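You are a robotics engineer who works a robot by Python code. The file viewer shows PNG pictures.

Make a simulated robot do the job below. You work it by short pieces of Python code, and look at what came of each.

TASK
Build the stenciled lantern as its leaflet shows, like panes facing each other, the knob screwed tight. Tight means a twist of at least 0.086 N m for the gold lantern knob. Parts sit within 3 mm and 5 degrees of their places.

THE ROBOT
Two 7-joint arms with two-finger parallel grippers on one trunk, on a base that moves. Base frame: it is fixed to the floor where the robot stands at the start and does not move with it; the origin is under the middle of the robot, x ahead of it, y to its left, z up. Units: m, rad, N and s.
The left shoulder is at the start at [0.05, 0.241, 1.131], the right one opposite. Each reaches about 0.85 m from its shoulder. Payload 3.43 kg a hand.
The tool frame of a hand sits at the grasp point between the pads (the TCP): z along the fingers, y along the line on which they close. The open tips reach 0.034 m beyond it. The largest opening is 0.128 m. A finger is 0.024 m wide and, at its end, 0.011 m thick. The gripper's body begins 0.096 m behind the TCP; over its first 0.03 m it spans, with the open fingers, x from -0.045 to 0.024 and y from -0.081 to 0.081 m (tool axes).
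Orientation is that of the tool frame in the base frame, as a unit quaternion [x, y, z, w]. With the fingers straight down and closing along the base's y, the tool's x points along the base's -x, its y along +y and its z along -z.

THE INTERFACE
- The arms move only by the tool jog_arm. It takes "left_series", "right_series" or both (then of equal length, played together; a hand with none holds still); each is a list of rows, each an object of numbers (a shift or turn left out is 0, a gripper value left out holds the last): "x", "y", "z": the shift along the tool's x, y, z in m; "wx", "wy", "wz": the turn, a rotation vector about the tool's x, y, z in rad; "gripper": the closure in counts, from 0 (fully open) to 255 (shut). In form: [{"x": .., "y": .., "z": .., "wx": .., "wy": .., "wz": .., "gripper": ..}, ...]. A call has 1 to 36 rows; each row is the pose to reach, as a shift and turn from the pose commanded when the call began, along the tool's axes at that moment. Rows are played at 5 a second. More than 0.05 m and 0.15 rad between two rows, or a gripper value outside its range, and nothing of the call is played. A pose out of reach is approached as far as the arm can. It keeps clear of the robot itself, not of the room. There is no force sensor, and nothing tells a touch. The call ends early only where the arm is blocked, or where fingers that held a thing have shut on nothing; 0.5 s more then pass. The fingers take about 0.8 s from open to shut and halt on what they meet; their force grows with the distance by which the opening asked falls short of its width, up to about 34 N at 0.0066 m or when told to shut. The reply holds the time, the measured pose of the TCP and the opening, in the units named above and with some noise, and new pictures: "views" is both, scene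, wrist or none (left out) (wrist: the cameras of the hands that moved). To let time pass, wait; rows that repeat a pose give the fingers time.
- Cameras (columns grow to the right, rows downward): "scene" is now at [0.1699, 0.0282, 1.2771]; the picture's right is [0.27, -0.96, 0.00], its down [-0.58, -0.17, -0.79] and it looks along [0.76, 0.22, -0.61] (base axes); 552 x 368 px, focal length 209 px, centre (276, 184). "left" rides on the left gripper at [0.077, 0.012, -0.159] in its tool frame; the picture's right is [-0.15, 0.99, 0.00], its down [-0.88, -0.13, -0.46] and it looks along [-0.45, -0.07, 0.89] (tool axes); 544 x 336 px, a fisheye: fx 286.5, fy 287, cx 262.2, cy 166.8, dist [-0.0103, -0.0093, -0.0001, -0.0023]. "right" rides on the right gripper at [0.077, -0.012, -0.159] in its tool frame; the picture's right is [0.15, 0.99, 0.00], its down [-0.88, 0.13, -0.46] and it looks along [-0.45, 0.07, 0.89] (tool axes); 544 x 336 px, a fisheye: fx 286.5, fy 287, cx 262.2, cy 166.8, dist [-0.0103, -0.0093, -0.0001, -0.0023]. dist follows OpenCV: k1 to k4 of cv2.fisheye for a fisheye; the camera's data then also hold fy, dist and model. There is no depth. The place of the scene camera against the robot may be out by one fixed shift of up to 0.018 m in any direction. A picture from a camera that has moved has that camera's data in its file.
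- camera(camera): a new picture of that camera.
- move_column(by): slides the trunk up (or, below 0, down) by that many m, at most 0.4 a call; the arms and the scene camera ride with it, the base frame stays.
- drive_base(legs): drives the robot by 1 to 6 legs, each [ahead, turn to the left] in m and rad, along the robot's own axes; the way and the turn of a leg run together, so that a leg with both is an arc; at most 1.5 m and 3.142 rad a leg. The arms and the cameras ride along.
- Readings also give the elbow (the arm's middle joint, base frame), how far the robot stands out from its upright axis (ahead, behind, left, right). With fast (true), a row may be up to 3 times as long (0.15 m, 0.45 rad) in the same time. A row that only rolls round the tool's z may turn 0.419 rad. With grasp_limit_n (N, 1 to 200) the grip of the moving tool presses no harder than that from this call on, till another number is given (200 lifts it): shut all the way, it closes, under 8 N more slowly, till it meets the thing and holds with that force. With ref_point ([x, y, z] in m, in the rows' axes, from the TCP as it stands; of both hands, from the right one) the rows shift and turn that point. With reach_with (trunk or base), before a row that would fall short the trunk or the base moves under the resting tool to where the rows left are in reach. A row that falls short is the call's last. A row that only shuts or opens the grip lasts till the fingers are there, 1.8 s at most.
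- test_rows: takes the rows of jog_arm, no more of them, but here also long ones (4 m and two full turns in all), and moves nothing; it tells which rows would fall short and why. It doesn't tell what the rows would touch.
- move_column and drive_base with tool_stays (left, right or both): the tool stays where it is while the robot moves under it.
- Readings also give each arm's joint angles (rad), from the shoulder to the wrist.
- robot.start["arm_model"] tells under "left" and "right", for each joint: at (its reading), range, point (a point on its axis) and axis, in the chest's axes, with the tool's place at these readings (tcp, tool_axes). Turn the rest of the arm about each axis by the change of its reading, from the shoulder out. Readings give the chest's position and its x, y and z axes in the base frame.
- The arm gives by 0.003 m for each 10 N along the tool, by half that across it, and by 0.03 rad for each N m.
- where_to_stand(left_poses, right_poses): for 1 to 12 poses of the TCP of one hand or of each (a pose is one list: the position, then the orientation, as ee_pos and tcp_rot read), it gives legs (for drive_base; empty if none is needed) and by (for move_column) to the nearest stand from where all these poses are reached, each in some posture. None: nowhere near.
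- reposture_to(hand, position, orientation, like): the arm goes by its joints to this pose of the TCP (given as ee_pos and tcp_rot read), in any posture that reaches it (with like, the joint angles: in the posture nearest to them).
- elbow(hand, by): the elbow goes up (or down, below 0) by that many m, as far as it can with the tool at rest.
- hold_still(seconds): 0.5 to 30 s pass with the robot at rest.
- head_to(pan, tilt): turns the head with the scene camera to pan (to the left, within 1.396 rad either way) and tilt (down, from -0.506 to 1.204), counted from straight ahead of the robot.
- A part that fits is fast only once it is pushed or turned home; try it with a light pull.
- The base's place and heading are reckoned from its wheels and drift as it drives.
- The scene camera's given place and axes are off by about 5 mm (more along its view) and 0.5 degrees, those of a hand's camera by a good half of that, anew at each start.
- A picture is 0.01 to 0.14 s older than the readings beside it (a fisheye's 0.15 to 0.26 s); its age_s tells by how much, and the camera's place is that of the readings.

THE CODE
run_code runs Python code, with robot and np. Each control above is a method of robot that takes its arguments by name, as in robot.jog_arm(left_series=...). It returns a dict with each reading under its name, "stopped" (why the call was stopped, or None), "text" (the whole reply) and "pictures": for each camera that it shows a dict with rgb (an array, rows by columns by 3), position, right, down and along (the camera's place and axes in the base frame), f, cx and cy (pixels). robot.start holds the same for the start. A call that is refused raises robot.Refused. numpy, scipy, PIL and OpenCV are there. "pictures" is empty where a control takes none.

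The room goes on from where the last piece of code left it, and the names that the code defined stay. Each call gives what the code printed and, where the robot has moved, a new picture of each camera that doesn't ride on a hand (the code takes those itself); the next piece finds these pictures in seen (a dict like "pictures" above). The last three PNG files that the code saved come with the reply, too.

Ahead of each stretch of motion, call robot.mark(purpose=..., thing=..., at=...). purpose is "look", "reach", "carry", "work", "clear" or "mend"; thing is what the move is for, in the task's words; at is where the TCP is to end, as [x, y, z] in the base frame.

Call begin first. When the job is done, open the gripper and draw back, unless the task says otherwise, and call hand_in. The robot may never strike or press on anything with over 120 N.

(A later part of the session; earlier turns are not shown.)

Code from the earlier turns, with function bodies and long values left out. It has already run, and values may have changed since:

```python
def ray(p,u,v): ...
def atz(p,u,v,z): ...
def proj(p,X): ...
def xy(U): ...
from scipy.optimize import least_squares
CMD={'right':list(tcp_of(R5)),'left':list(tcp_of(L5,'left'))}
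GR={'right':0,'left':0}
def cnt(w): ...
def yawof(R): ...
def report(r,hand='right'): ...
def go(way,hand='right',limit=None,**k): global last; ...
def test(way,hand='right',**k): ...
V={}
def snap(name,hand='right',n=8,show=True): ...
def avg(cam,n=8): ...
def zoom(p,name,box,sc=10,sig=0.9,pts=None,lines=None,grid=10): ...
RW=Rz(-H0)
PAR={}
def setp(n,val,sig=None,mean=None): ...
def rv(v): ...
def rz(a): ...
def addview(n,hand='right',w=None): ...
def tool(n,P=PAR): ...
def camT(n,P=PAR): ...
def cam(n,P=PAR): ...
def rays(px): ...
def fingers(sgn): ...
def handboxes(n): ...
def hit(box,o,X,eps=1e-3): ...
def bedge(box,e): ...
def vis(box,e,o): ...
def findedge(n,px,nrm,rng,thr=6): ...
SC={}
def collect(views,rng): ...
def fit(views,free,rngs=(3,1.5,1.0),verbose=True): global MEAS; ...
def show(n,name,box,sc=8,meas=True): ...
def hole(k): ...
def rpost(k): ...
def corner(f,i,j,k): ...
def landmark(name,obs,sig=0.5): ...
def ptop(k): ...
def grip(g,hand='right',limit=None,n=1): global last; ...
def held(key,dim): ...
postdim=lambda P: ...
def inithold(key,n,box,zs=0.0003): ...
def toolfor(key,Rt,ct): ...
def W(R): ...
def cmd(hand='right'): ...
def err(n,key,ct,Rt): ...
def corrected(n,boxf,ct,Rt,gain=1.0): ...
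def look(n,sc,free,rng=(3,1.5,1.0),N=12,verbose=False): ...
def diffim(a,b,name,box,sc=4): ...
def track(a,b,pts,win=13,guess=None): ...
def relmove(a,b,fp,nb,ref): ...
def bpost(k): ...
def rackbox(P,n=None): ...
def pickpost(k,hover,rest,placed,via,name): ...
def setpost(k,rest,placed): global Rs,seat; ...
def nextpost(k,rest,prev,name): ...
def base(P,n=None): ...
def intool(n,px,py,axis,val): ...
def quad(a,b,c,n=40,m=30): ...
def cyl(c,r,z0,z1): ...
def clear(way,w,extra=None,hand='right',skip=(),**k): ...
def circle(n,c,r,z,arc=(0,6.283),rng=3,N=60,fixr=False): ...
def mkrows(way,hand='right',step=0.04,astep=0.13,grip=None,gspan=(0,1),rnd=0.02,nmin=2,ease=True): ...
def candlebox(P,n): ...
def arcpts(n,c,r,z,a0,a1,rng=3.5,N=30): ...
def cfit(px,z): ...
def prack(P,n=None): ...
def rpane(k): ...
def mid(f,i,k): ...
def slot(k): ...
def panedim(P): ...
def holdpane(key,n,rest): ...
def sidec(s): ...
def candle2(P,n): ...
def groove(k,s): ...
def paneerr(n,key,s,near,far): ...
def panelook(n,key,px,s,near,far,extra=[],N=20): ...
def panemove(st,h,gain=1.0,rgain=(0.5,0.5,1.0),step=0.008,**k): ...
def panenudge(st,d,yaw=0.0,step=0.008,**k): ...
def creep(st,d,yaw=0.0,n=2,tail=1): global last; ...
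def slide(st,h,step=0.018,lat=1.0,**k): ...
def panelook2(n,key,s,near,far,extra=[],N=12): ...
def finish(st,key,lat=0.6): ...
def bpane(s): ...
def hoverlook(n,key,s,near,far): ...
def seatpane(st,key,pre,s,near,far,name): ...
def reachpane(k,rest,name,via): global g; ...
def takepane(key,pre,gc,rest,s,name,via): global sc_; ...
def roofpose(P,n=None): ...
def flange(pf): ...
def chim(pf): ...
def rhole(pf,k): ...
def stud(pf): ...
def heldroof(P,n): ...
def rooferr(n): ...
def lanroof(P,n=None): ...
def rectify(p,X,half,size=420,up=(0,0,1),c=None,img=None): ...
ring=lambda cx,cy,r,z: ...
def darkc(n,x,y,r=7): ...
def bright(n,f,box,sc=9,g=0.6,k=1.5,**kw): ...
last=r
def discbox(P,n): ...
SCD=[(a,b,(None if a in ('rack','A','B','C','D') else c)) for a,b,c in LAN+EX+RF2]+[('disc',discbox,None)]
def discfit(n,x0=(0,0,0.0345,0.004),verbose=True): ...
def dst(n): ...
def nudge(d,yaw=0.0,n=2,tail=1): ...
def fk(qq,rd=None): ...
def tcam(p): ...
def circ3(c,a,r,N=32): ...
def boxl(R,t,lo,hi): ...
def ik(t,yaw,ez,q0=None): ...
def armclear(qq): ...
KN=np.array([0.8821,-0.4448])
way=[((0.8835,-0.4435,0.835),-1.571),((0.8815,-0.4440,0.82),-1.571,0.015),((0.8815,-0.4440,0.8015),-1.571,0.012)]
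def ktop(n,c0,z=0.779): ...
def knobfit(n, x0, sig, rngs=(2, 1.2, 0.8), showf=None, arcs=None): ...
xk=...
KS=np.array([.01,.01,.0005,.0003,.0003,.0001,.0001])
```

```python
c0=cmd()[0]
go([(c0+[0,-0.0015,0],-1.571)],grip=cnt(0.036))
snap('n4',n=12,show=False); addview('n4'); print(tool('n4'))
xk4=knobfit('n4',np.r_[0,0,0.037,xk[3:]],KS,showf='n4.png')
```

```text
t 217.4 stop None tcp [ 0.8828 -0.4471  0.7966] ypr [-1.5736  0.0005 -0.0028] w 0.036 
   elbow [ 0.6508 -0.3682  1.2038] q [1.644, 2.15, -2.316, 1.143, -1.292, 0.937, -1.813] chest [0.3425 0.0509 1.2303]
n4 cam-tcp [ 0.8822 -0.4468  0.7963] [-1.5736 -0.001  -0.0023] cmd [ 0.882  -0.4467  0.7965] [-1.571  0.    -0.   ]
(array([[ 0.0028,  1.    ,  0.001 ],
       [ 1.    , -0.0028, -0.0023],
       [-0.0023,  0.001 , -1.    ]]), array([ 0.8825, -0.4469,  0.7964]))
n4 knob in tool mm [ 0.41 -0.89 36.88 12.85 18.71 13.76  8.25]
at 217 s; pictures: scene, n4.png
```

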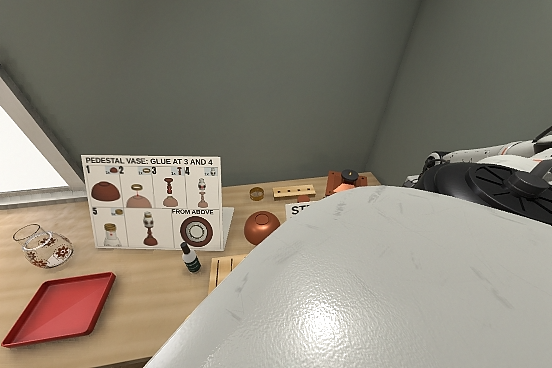

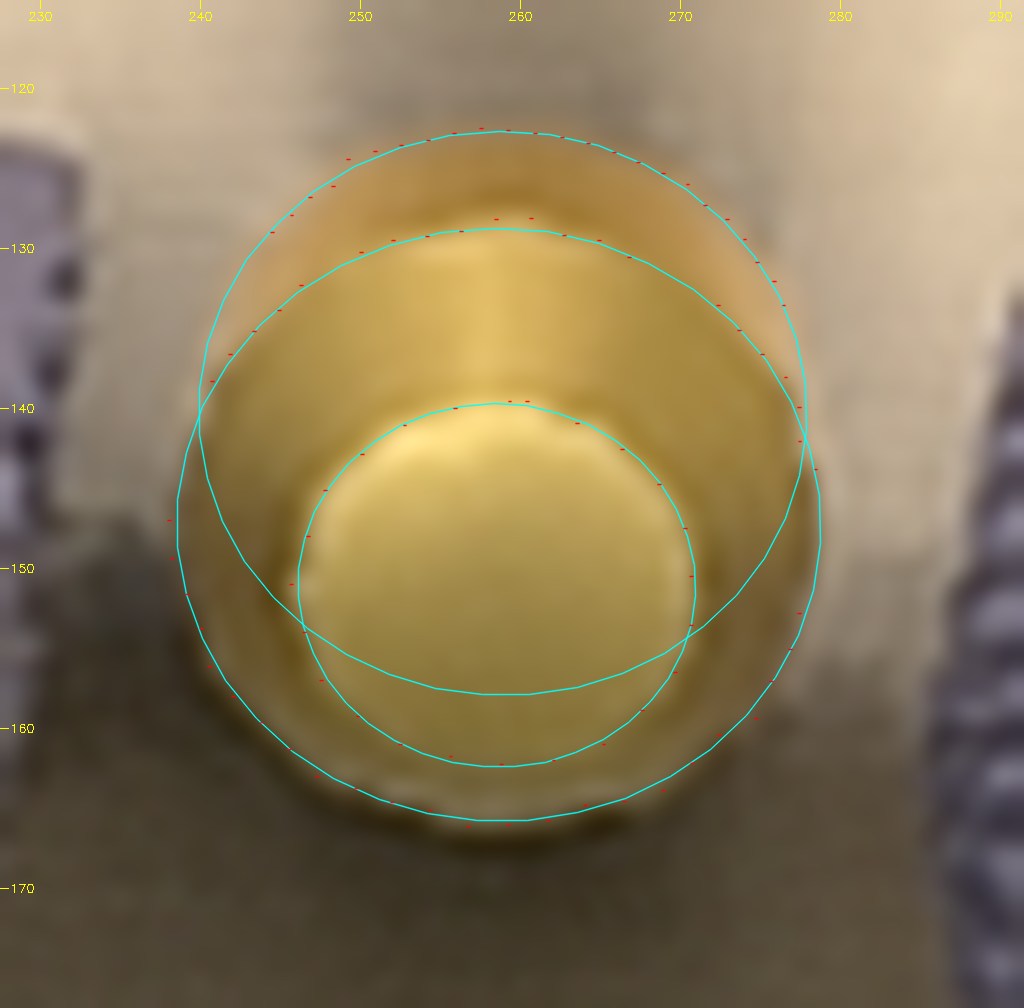

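```python
grip(255,limit=10)
snap('n5',n=12,show=False); addview('n5'); print(tool('n5'))
xk5=knobfit('n5',np.r_[0.0004,0,0.037,xk[3:]],KS,showf='n5.png')
S=stud(lanroof)(PAR)
for y in (-0.44,0.0,0.3):
    x,e=ik(np.r_[S[:2],1.005],y,1.29); print(y,x.round(2),e)
```

```text
t 218.4 stop None tcp [ 0.8828 -0.447   0.7967] ypr [-1.5736  0.0005 -0.0028] w 0.0263 
   elbow [ 0.6508 -0.3682  1.2038] q [1.642, 2.15, -2.316, 1.143, -1.292, 0.937, -1.813] chest [0.3425 0.051  1.2303]
n5 cam-tcp [ 0.8822 -0.4467  0.7963] [-1.5735 -0.001  -0.0025] cmd [ 0.882  -0.4467  0.7965] [-1.571  0.    -0.   ]
(array([[ 0.0027,  1.    ,  0.001 ],
       [ 1.    , -0.0027, -0.0025],
       [-0.0025,  0.001 , -1.    ]]), array([ 0.8825, -0.4468,  0.7965]))
n5 knob in tool mm [ 0.68  0.34 36.85 12.89 18.7  13.75  8.26]
-0.44 [ 1.13  2.06 -1.33  1.71 -1.39  1.39 -2.22] 4.440892098500626e-13
0.0 [ 1.13  2.06 -1.33  1.71 -1.39  1.39 -2.66] 7.02816348734624e-13
0.3 [ 1.13  2.06 -1.33  1.71 -1.39  1.39 -2.96] 2.220446049250313e-13
at 218 s; pictures: scene, n5.png
```

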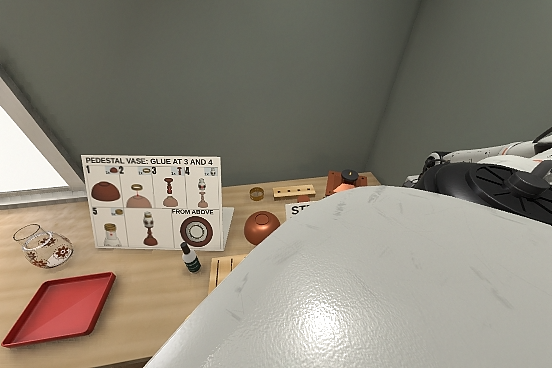

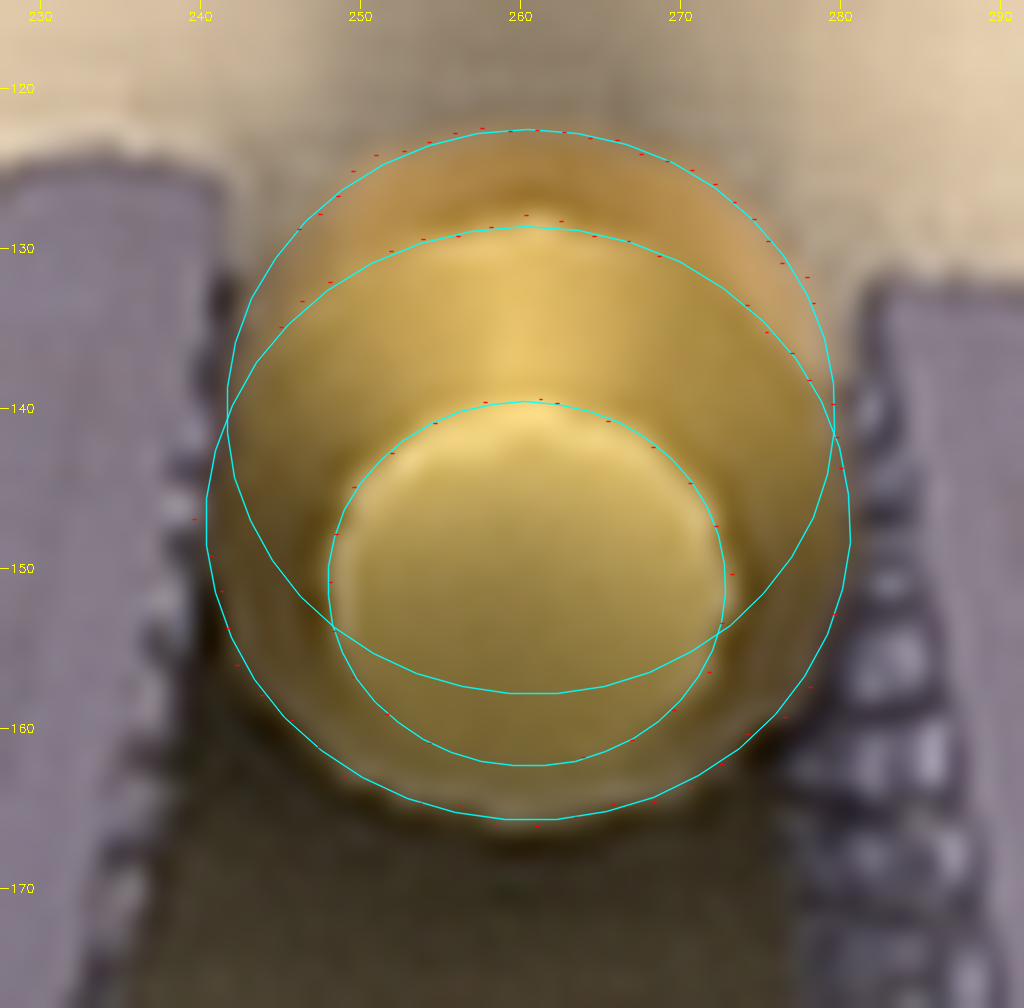

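```python
robot.mark(purpose='carry',thing='gold lantern knob',at=list(map(float,xy(np.r_[S[:2],1.004]))))
c0=cmd()[0]; yK=0.08
way=[((0.8825,-0.446,0.815),-1.571,0.02),((0.897,-0.436,0.87),-1.571),((0.91,-0.42,0.95),-1.571),((0.93,-0.36,1.025),-1.3),((S[0],S[1]-0.003,1.04),yK-0.1),((S[0]+0.0003,S[1]-0.0003,1.024),yK,0.02),((S[0]+0.0003,S[1]-0.0003,1.010),yK,0.012)]
r=test(way,astep=0.14); clear(way,0.027,extra=([-.014,-.014,.018],[.014,.014,.037]))
if 'every row' in r['text']:
    go(way,astep=0.14)
    def capbox(P,n=None): R,c=lanroof(P,n); return tool(n,P)[0],c+[0,0,0.046],np.array([-.027,-.027,-.004]),np.array([.027,.027,.004])
    def knobbox(P,n): R,t=tool(n,P); return R,t,np.array([-.015,-.015,.018]),np.array([.015,.015,.037])
    SCK=SCD[:-1]+[('cap',capbox,None),('knob',knobbox,None)]
    look('o1',SCK,['base'],verbose=True)
    xo=knobfit('o1',xk5,KS)
    HD=np.array([0.0006,0.0003,0.03685]); dst('o1')
    show('o1','o1.png',(160,10,370,220),5.5)
```

```text
21 every row is in reach
clearance {'leaf': (0.03, [0.895, -0.437, 0.865]), 'wall': (0.014, [0.882, -0.446, 0.803]), 'roof': (0.005, [0.958, -0.227, 1.01])}
t 222.9 stop None tcp [ 0.9581 -0.2286  1.0106] ypr [ 0.0758 -0.0022  0.0017] w 0.0262 
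   elbow [ 0.6841 -0.3521  1.2811] q [1.18, 2.072, -1.337, 1.71, -1.401, 1.433, -2.73] chest [0.3426 0.051  1.23  ]
o1 cam-tcp [ 0.9564 -0.229   1.0105] [0.0748 0.0001 0.0013] cmd [ 0.9585 -0.2273  1.01  ] [ 0.08  0.   -0.  ]
edges 4 pts 65 med|r| 0.107
  v_o1 [ 0.0002  0.0003  0.0002  0.0003 -0.0003  0.0002] +- [0.0005 0.0005 0.0003 0.0014 0.0015 0.0015]
  base [ 0.9583 -0.2269 -0.4423] +- [0.0005 0.0005 0.0023]
o1 knob in tool mm [ 0.84  0.36 36.78 12.86 18.75 13.79  8.26]
o1 hole-stud mm [-1.93 -1.21  6.38] tool [ 0.9575 -0.2285  1.0108] z [ 0.0002  0.0016 -1.    ] base [ 0.9583 -0.2269 -0.4423]
at 223 s; pictures: scene, o1.png
```

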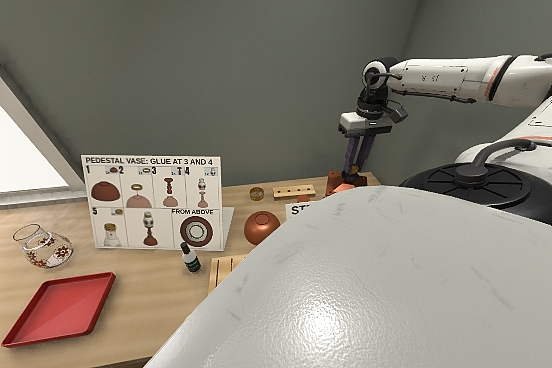

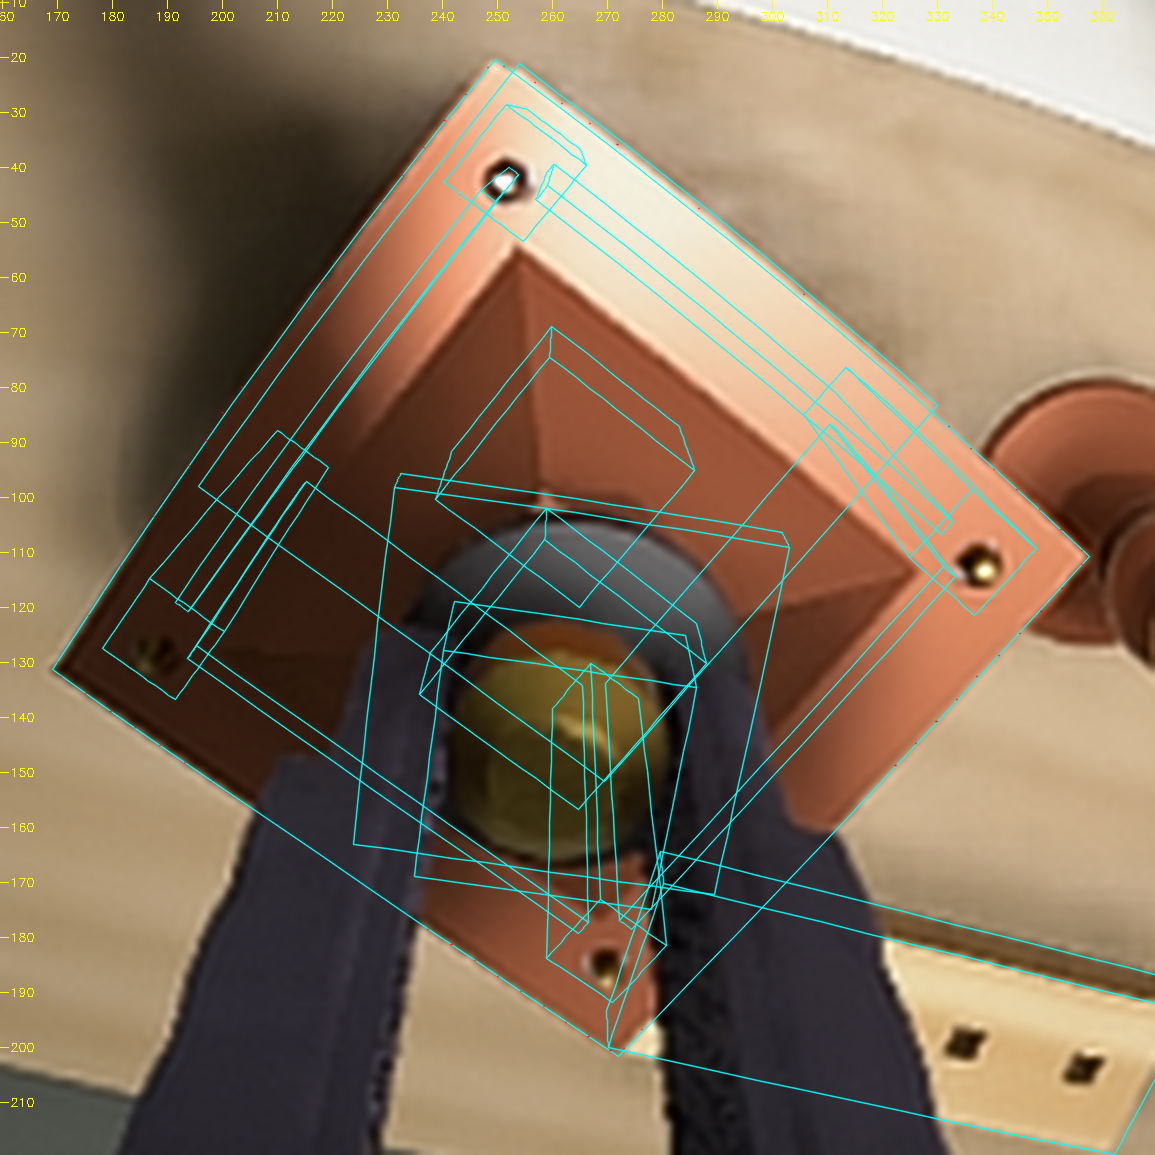

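```python
HD=np.array([0.0007,0.0003,0.03685])
nudge((1.8,1.1,-4.5))
look('o2',SCK,['base'],verbose=True); dst('o2')
```

```text
t 223.8 stop None tcp [ 0.9594 -0.2274  1.0058] ypr [ 0.0734 -0.0022  0.0017] w 0.0262 
   elbow [ 0.6893 -0.3472  1.2807] q [1.199, 2.056, -1.354, 1.7, -1.414, 1.435, -2.728] chest [0.344  0.0509 1.2283]
o2 cam-tcp [ 0.9599 -0.2271  1.0059] [ 0.0736 -0.0002  0.0018] cmd [ 0.9603 -0.2262  1.0055] [ 0.08  0.   -0.  ]
edges 4 pts 74 med|r| 0.128
  v_o2 [ 0.0003  0.0002 -0.0007  0.0003 -0.      0.0002] +- [0.0005 0.0005 0.0003 0.0014 0.0015 0.0015]
  base [ 0.958  -0.2267 -0.4431] +- [0.0005 0.0005 0.0023]
o2 hole-stud mm [0.73 0.06 0.73] tool [ 0.96   -0.2271  1.0051] z [ 0.0002  0.0021 -1.    ] base [ 0.958  -0.2267 -0.4431]
at 224 s; pictures: scene
```

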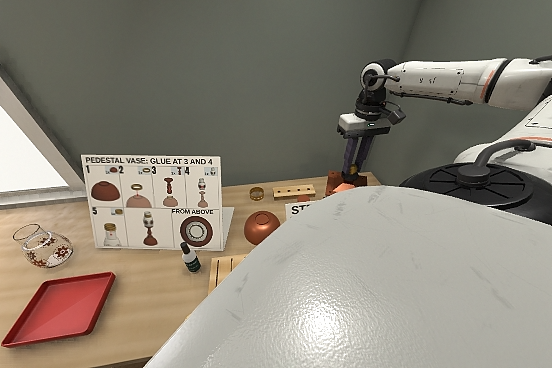

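```python
b_=PAR['base'].copy()
fit(['m5'],['v_m5','base'],verbose=False); S5=stud(lanroof)(PAR); c=cam('m5'); print(S5,proj(c,S5))
print('disc rim',circle('m5',S5,0.026,0.9563,arc=(3.6,5.8),N=30,rng=2,fixr=True))
Ls=[proj(c,ring(S5[0],S5[1],0.003,z)) for z in (0.9676,0.9603)]
bright('m5','z1.png',(245,135,275,165),28,g=0.7,k=1.1,sig=0.85,lines=Ls)
PAR['base']=b_; S=stud(lanroof)(PAR); c=cam('o2'); print(S)
Ls=[proj(c,ring(S[0],S[1],0.026,z)) for z in (0.9523,0.9563)]
bright('o2','z2.png',(210,90,310,180),11,g=0.7,k=1.3,sig=0.85,lines=Ls)
```

```text
[ 0.9582 -0.227   0.9676] [[259.3035 152.9539]]
disc rim (array([ 0.9583, -0.2286]), 0.026, 29, 8e-05)
[ 0.9585 -0.2268  0.9676]
at 224 s; pictures: z1.png, z2.png
```

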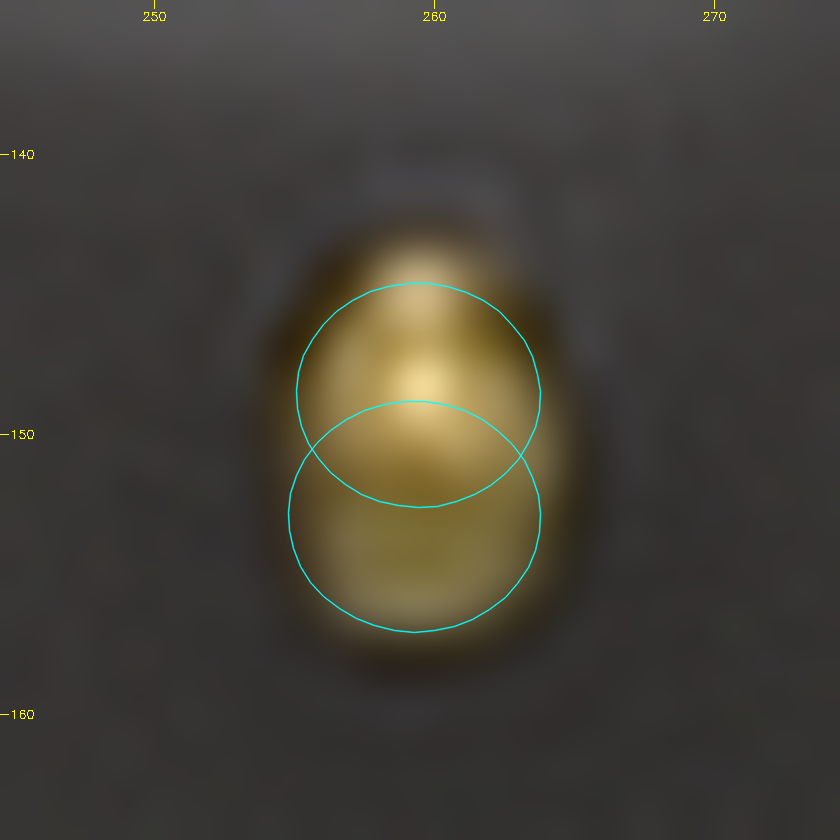

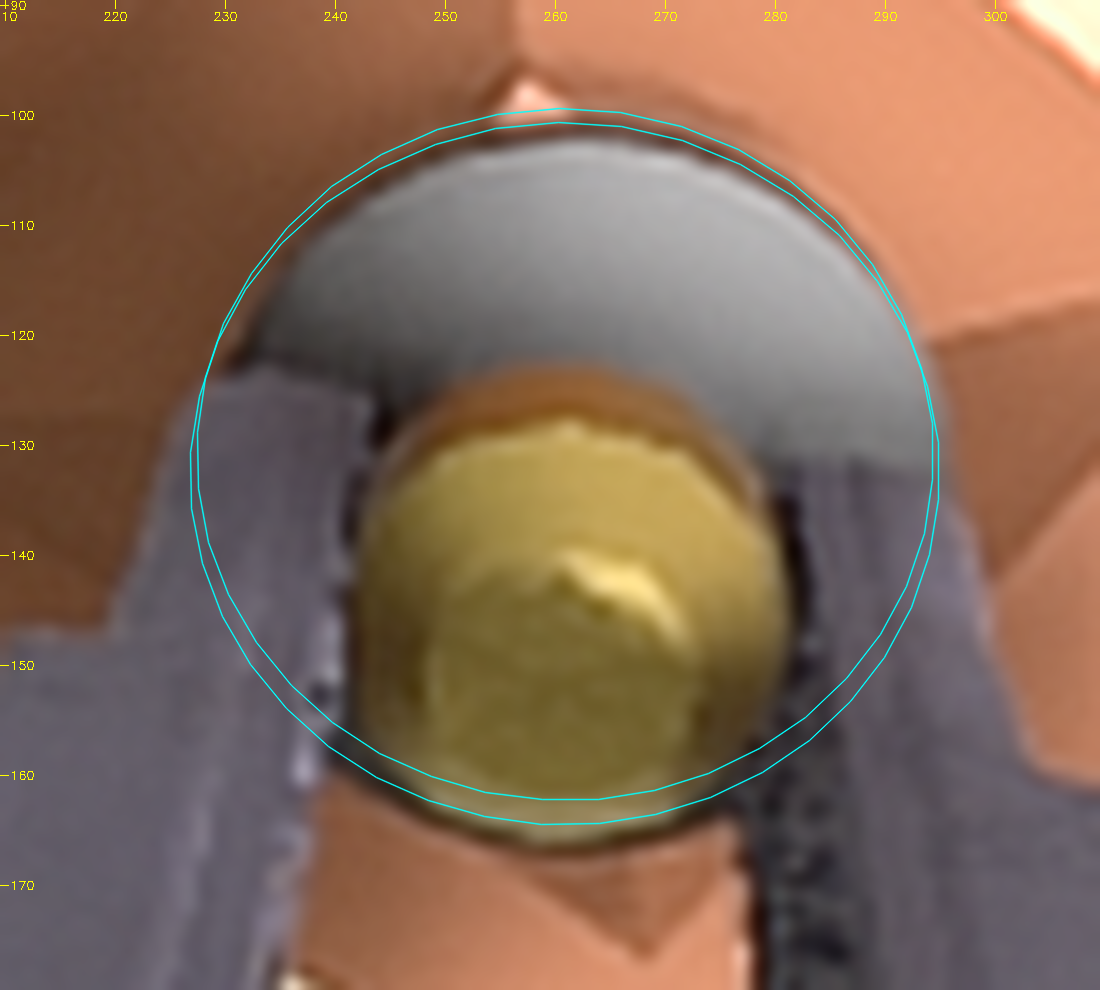

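```python
nudge((-0.6,0.2,-3.0))
look('o3',SCK,['base'],verbose=False); dst('o3'); xo=knobfit('o3',xk5,KS)
bright('o3','z2.png',(210,90,310,180),11,g=0.7,k=1.3,sig=0.85)
```

```text
t 224.5 stop None tcp [ 0.9591 -0.2273  1.0054] ypr [ 0.0714 -0.0062  0.0012] w 0.0262 
   elbow [ 0.686  -0.3489  1.2778] q [1.197, 2.058, -1.356, 1.7, -1.415, 1.428, -2.726] chest [0.3416 0.0521 1.2289]
o3 cam-tcp [ 0.9595 -0.2269  1.0057] [ 0.0733 -0.003   0.0008] cmd [ 0.9597 -0.226   1.0025] [ 0.08  0.   -0.  ]
o3 hole-stud mm [0.98 0.17 0.74] tool [ 0.9597 -0.2269  1.0051] z [ 0.0031  0.0012 -1.    ] base [ 0.9577 -0.2267 -0.4413]
o3 knob in tool mm [ 0.78  0.39 36.79 12.82 18.73 13.79  8.26]
at 225 s; pictures: scene, z2.png
```

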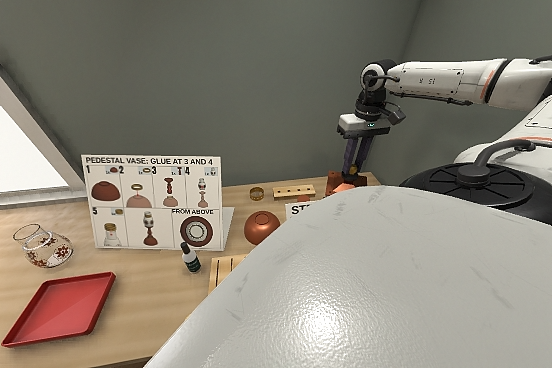

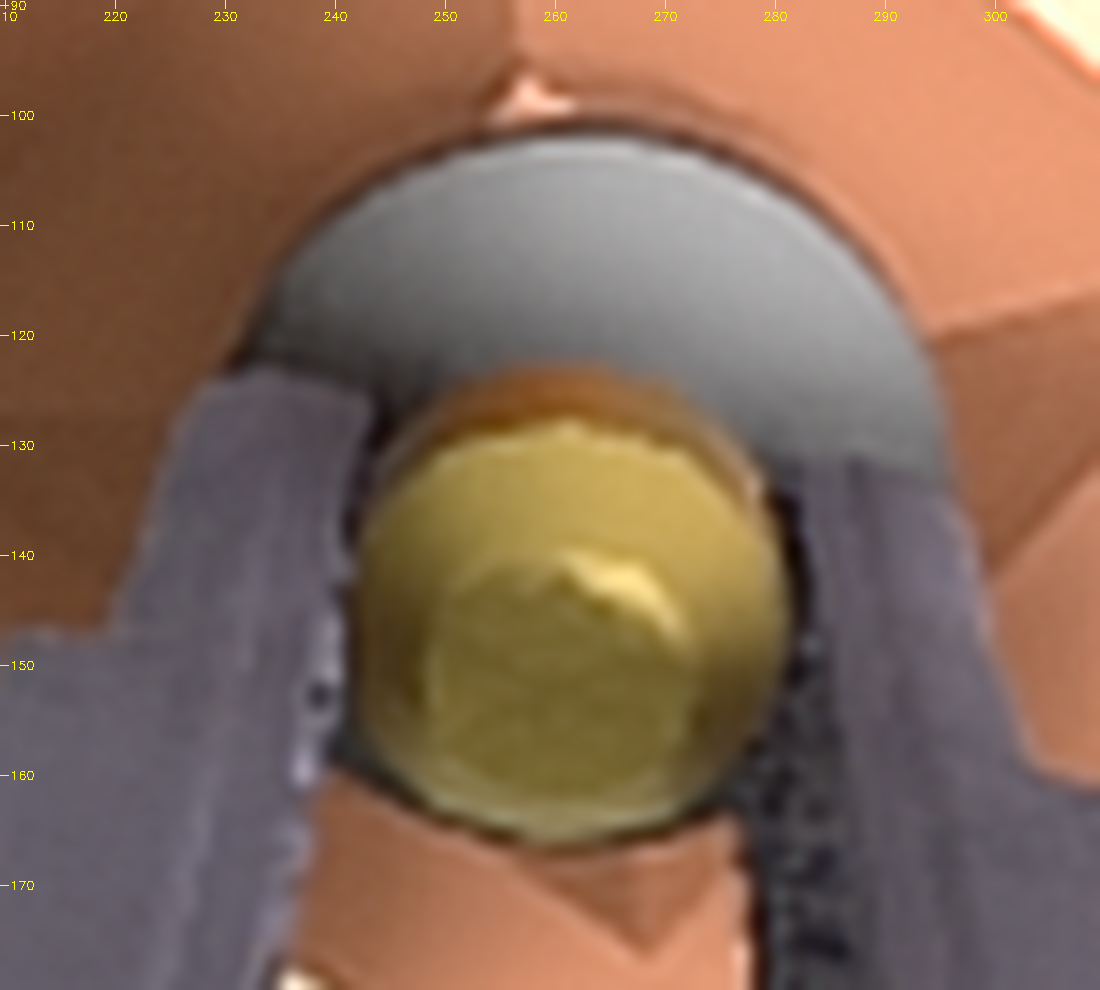

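```python
PAR['rfd'][5]+=0.0007
rows=[];p0,R0_=CMD['right']
for d in [(0,0,2.2),(-0.3,0,3.2),(-0.7,0,3.3),(-0.7,0,3.3)]:
    D=R0_.T@RW.T@np.array(d)/1000; rows.append(dict(x=float(D[0]),y=float(D[1]),z=float(D[2])))
last=robot.jog_arm(right_series=rows); CMD['right'][0]=p0+R0_@D; report(last)
look('o4',SCK,['base'],verbose=False); dst('o4'); xo=knobfit('o4',xk5,KS)
```

```text
t 225.4 stop None tcp [ 0.9595 -0.2269  1.0061] ypr [ 0.0714 -0.0022  0.0017] w 0.0258 
   elbow [ 0.6866 -0.3501  1.2799] q [1.196, 2.061, -1.354, 1.705, -1.414, 1.431, -2.726] chest [0.3423 0.0508 1.2286]
o4 cam-tcp [ 0.9597 -0.2265  1.0057] [ 0.0745 -0.001   0.0015] cmd [ 0.959  -0.226   1.0058] [ 0.08  0.   -0.  ]
o4 hole-stud mm [ 0.66  0.14 -0.22] tool [ 0.9599 -0.2266  1.0049] z [ 0.0011  0.0018 -1.    ] base [ 0.958  -0.2264 -0.4411]
o4 knob in tool mm [ 0.74  0.42 36.8  12.82 18.62 13.8   8.27]
at 225 s; pictures: scene
```

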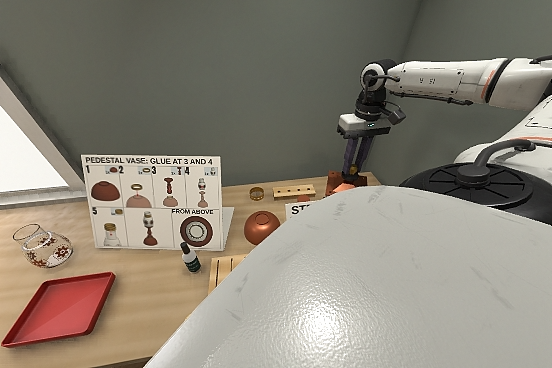

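```python
nudge((-0.8,0,0.8))
look('o5',SCK,['base'],verbose=False); dst('o5'); xo=knobfit('o5',xk5,KS)
```

```text
t 226.1 stop None tcp [ 0.9582 -0.2269  1.0066] ypr [ 0.0714 -0.0022  0.0017] w 0.0258 
   elbow [ 0.6866 -0.3501  1.2799] q [1.196, 2.061, -1.353, 1.705, -1.412, 1.433, -2.726] chest [0.3424 0.0509 1.2287]
o5 cam-tcp [ 0.9585 -0.2265  1.0064] [ 0.0736 -0.0014  0.0002] cmd [ 0.9582 -0.226   1.0066] [ 0.08  0.   -0.  ]
o5 hole-stud mm [-0.94  0.66  1.05] tool [ 0.9585 -0.2265  1.0062] z [ 0.0017  0.0001 -1.    ] base [ 0.9583 -0.2268 -0.4387]
o5 knob in tool mm [ 0.7   0.4  36.82 12.84 18.59 13.79  8.27]
at 226 s; pictures: scene
```

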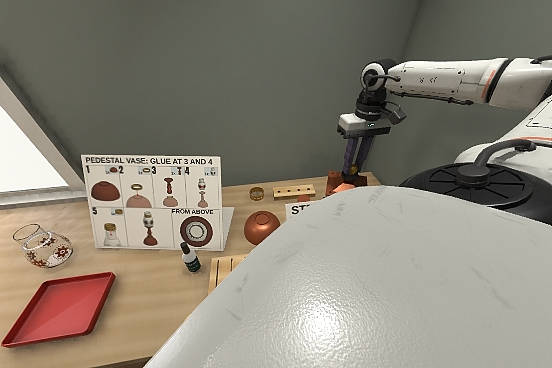

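```python
def rowsmm(ds,**kw):
    global last
    rows=[];p0,R0_=CMD['right']
    for d in ds:
        D=R0_.T@RW.T@np.array(d[:3])/1000; a=d[3] if len(d)>3 else 0.0
        row=dict(x=float(D[0]),y=float(D[1]),z=float(D[2]),wz=float(a))
        if len(d)>4: row['gripper']=float(d[4])
        rows.append(row)
    last=robot.jog_arm(right_series=rows,**kw); CMD['right']=[p0+R0_@D,R0_@rv([0,0,a])]; report(last)
    if 'gripper' in row: GR['right']=row['gripper']
    if last['stopped']: print(last['text'])
rowsmm([(0.6,-0.2,0),(0.9,-0.3,-0.4),(0.9,-0.3,-1.6),(0.9,-0.3,-2.8),(0.9,-0.3,-2.9)])
look('o6',SCK,['base'],verbose=False); dst('o6'); xo=knobfit('o6',xk5,KS)
```

```text
t 227.2 stop None tcp [ 0.9588 -0.2267  1.0056] ypr [ 0.0714 -0.0062  0.0012] w 0.0258 
   elbow [ 0.6866 -0.3501  1.2799] q [1.196, 2.061, -1.356, 1.705, -1.414, 1.426, -2.724] chest [0.3421 0.051  1.2288]
o6 cam-tcp [ 0.9586 -0.2271  1.0055] [ 0.0735 -0.0035  0.0026] cmd [ 0.9591 -0.2263  1.0037] [ 0.08  0.   -0.  ]
o6 hole-stud mm [ 0.47  0.08 -0.35] tool [ 0.9592 -0.2268  1.0048] z [ 0.0036  0.0028 -1.    ] base [ 0.9576 -0.2264 -0.4415]
o6 knob in tool mm [ 0.68  0.47 36.82 12.81 18.63 13.78  8.27]
at 227 s; pictures: scene
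```

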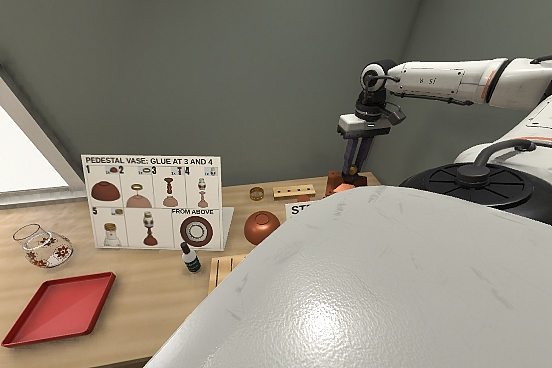

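```python
S=stud(lanroof)(PAR)
robot.mark(purpose='work',thing='gold lantern knob',at=list(map(float,xy(np.r_[S[:2],0.997]))))
def turn(ang,dz,dxy=(0,0),step=0.3,ecc=None,**kw):
    ecc=HD*[1,1,0] if ecc is None else np.array(ecc)
    n=max(2,int(np.ceil(abs(ang)/step+1))); w=np.ones(n); w[0]=w[-1]=0.5; w=np.r_[w,0.02]; fs=np.cumsum(w)/w.sum(); R=RW@CMD['right'][1]
    ds=[]
    for f in fs:
        e=(R@ecc-R@rv([0,0,ang*f])@ecc)*1000; g=min(1,2*f)
        ds.append((e[0]+dxy[0]*g,e[1]+dxy[1]*g,dz*f,ang*f))
    rowsmm(ds,**kw)
turn(1.6,-0.5)
look('o7',SCK,['base'],verbose=True); dst('o7'); xo=knobfit('o7',xk5,KS)
show('o7','o7.png',(160,10,370,220),5.5)
```

```text
t 229.0 stop None tcp [ 0.959  -0.2271  1.0041] ypr [-1.522  -0.0032  0.0024] w 0.0261 
   elbow [ 0.6876 -0.3483  1.2939] q [1.115, 2.072, -1.326, 1.712, -1.381, 1.381, -1.133] chest [0.3428 0.0521 1.2303]
o7 cam-tcp [ 0.9574 -0.2261  1.0046] [-1.5207 -0.0035  0.001 ] cmd [ 0.9581 -0.2268  1.0032] [-1.52  0.   -0.  ]
edges 4 pts 72 med|r| 0.115
  v_o7 [ 0.0001  0.0003 -0.0007  0.0001  0.0001  0.0008] +- [0.0005 0.0005 0.0003 0.0014 0.0014 0.0015]
  base [ 0.9587 -0.227  -0.4703] +- [0.0005 0.0005 0.0023]
o7 hole-stud mm [-0.52  1.54 -1.42] tool [ 0.9583 -0.2263  1.0037] z [ 0.0034  0.0012 -1.    ] base [ 0.9587 -0.227  -0.4703]
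o7 knob in tool mm [ 0.37  0.39 36.79 13.   18.64 13.79  8.25]
at 229 s; pictures: scene, o7.png
```

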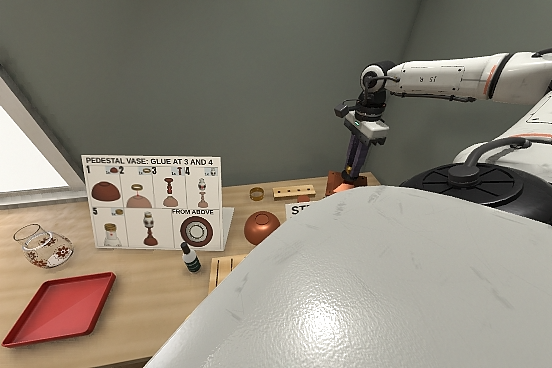

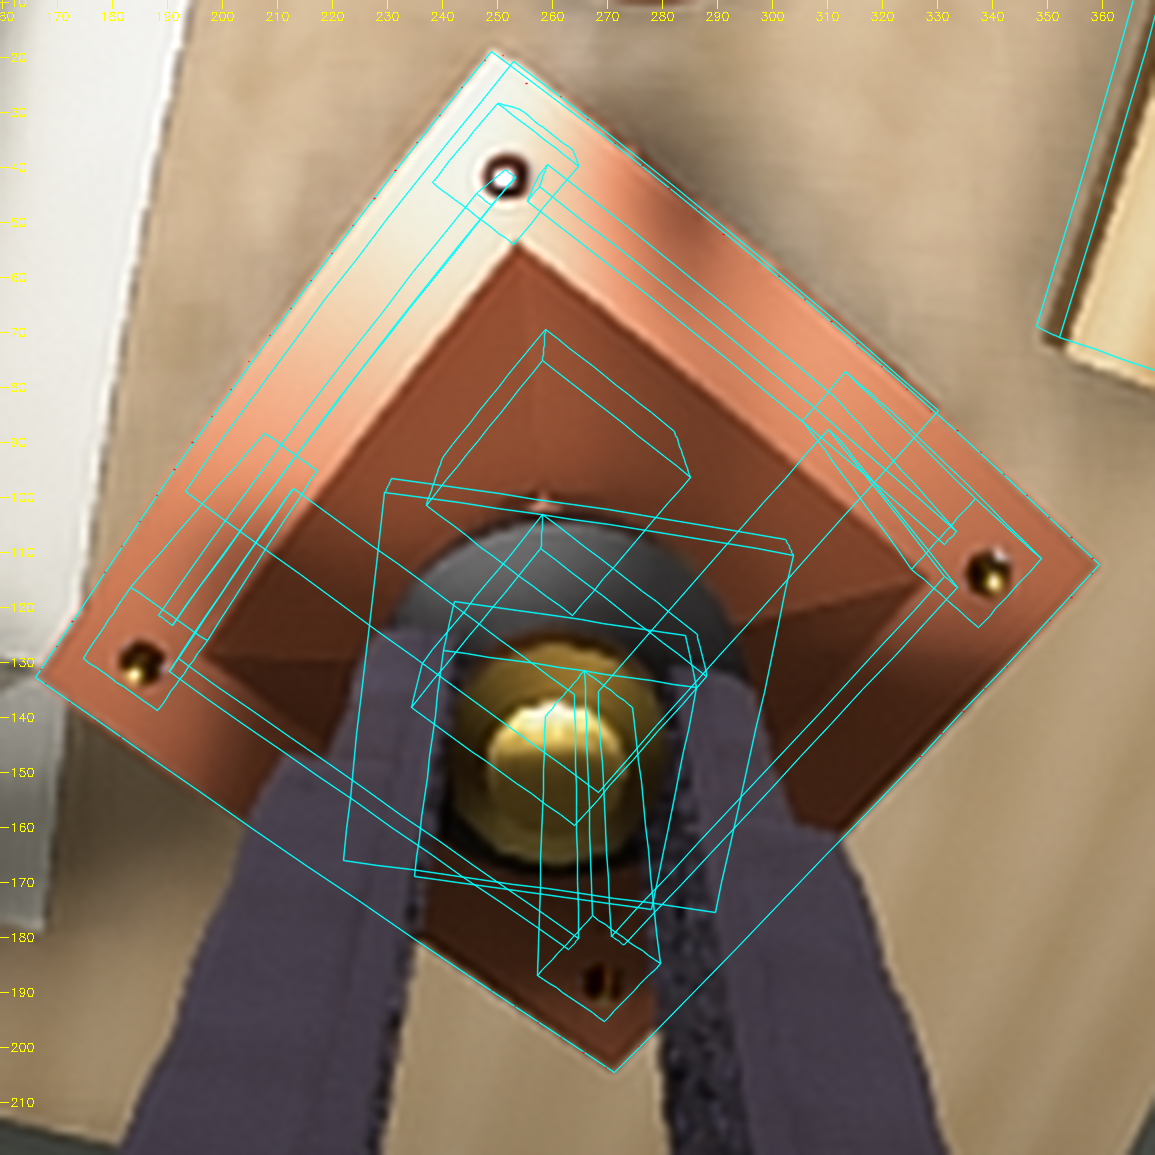

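```python
SCR=[(a,b,(c if a=='fl' else None)) for a,b,c in SCK]
def pyr(P,n=None): return (*lanroof(P,n),np.array([-P['pyr'][0],-P['pyr'][0],0.0055]),np.array([P['pyr'][0],P['pyr'][0],P['rfd'][1]+0.0001]))
R,cc=lanroof(PAR); print(R.T@(atz(cam('o7'),253.5,54,0.9157)-cc),R.T@(atz(cam('o7'),328,115.5,0.9157)-cc))
b7=PAR['base'].copy()
for n in ('o2','o3','o4','o5','o6','o7'):
    PAR['base']=b7.copy() if n=='o7' else np.array([0.958,-0.2266,-0.441]); SC[n]=SCR; fit([n],['v_'+n,'base'],verbose=False); dst(n)
bright('o7','z1.png',(235,10,365,125),9,g=0.8,k=1.1,sig=0.85)
bright('o7','z2.png',(210,90,310,180),11,g=0.7,k=1.3,sig=0.85)
zoom(avg('scene',8),'z3.png',(310,140,390,195),14,sig=0.5)
```

```text
[-0.0421  0.0425  0.0056] [0.0432 0.042  0.0055]
o2 hole-stud mm [0.74 0.06 0.01] tool [ 0.96   -0.2271  1.0051] z [ 0.0002  0.0021 -1.    ] base [ 0.958  -0.2267 -0.4431]
o3 hole-stud mm [0.98 0.17 0.06] tool [ 0.9597 -0.2269  1.0052] z [ 0.0032  0.0012 -1.    ] base [ 0.9577 -0.2267 -0.4414]
o4 hole-stud mm [ 0.69  0.13 -0.23] tool [ 0.9599 -0.2267  1.0049] z [ 0.0011  0.0018 -1.    ] base [ 0.958  -0.2264 -0.4414]
o5 hole-stud mm [-1.    0.68  1.13] tool [ 0.9585 -0.2265  1.0062] z [ 0.0017  0.0001 -1.    ] base [ 0.9584 -0.2268 -0.4389]
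o6 hole-stud mm [ 0.45  0.09 -0.31] tool [ 0.9591 -0.2268  1.0048] z [ 0.0036  0.0028 -1.    ] base [ 0.9576 -0.2264 -0.4415]
o7 hole-stud mm [-0.52  1.56 -1.43] tool [ 0.9583 -0.2263  1.0037] z [ 0.0034  0.0011 -1.    ] base [ 0.9587 -0.227  -0.4703]
at 229 s; pictures: z1.png, z2.png, z3.png
```

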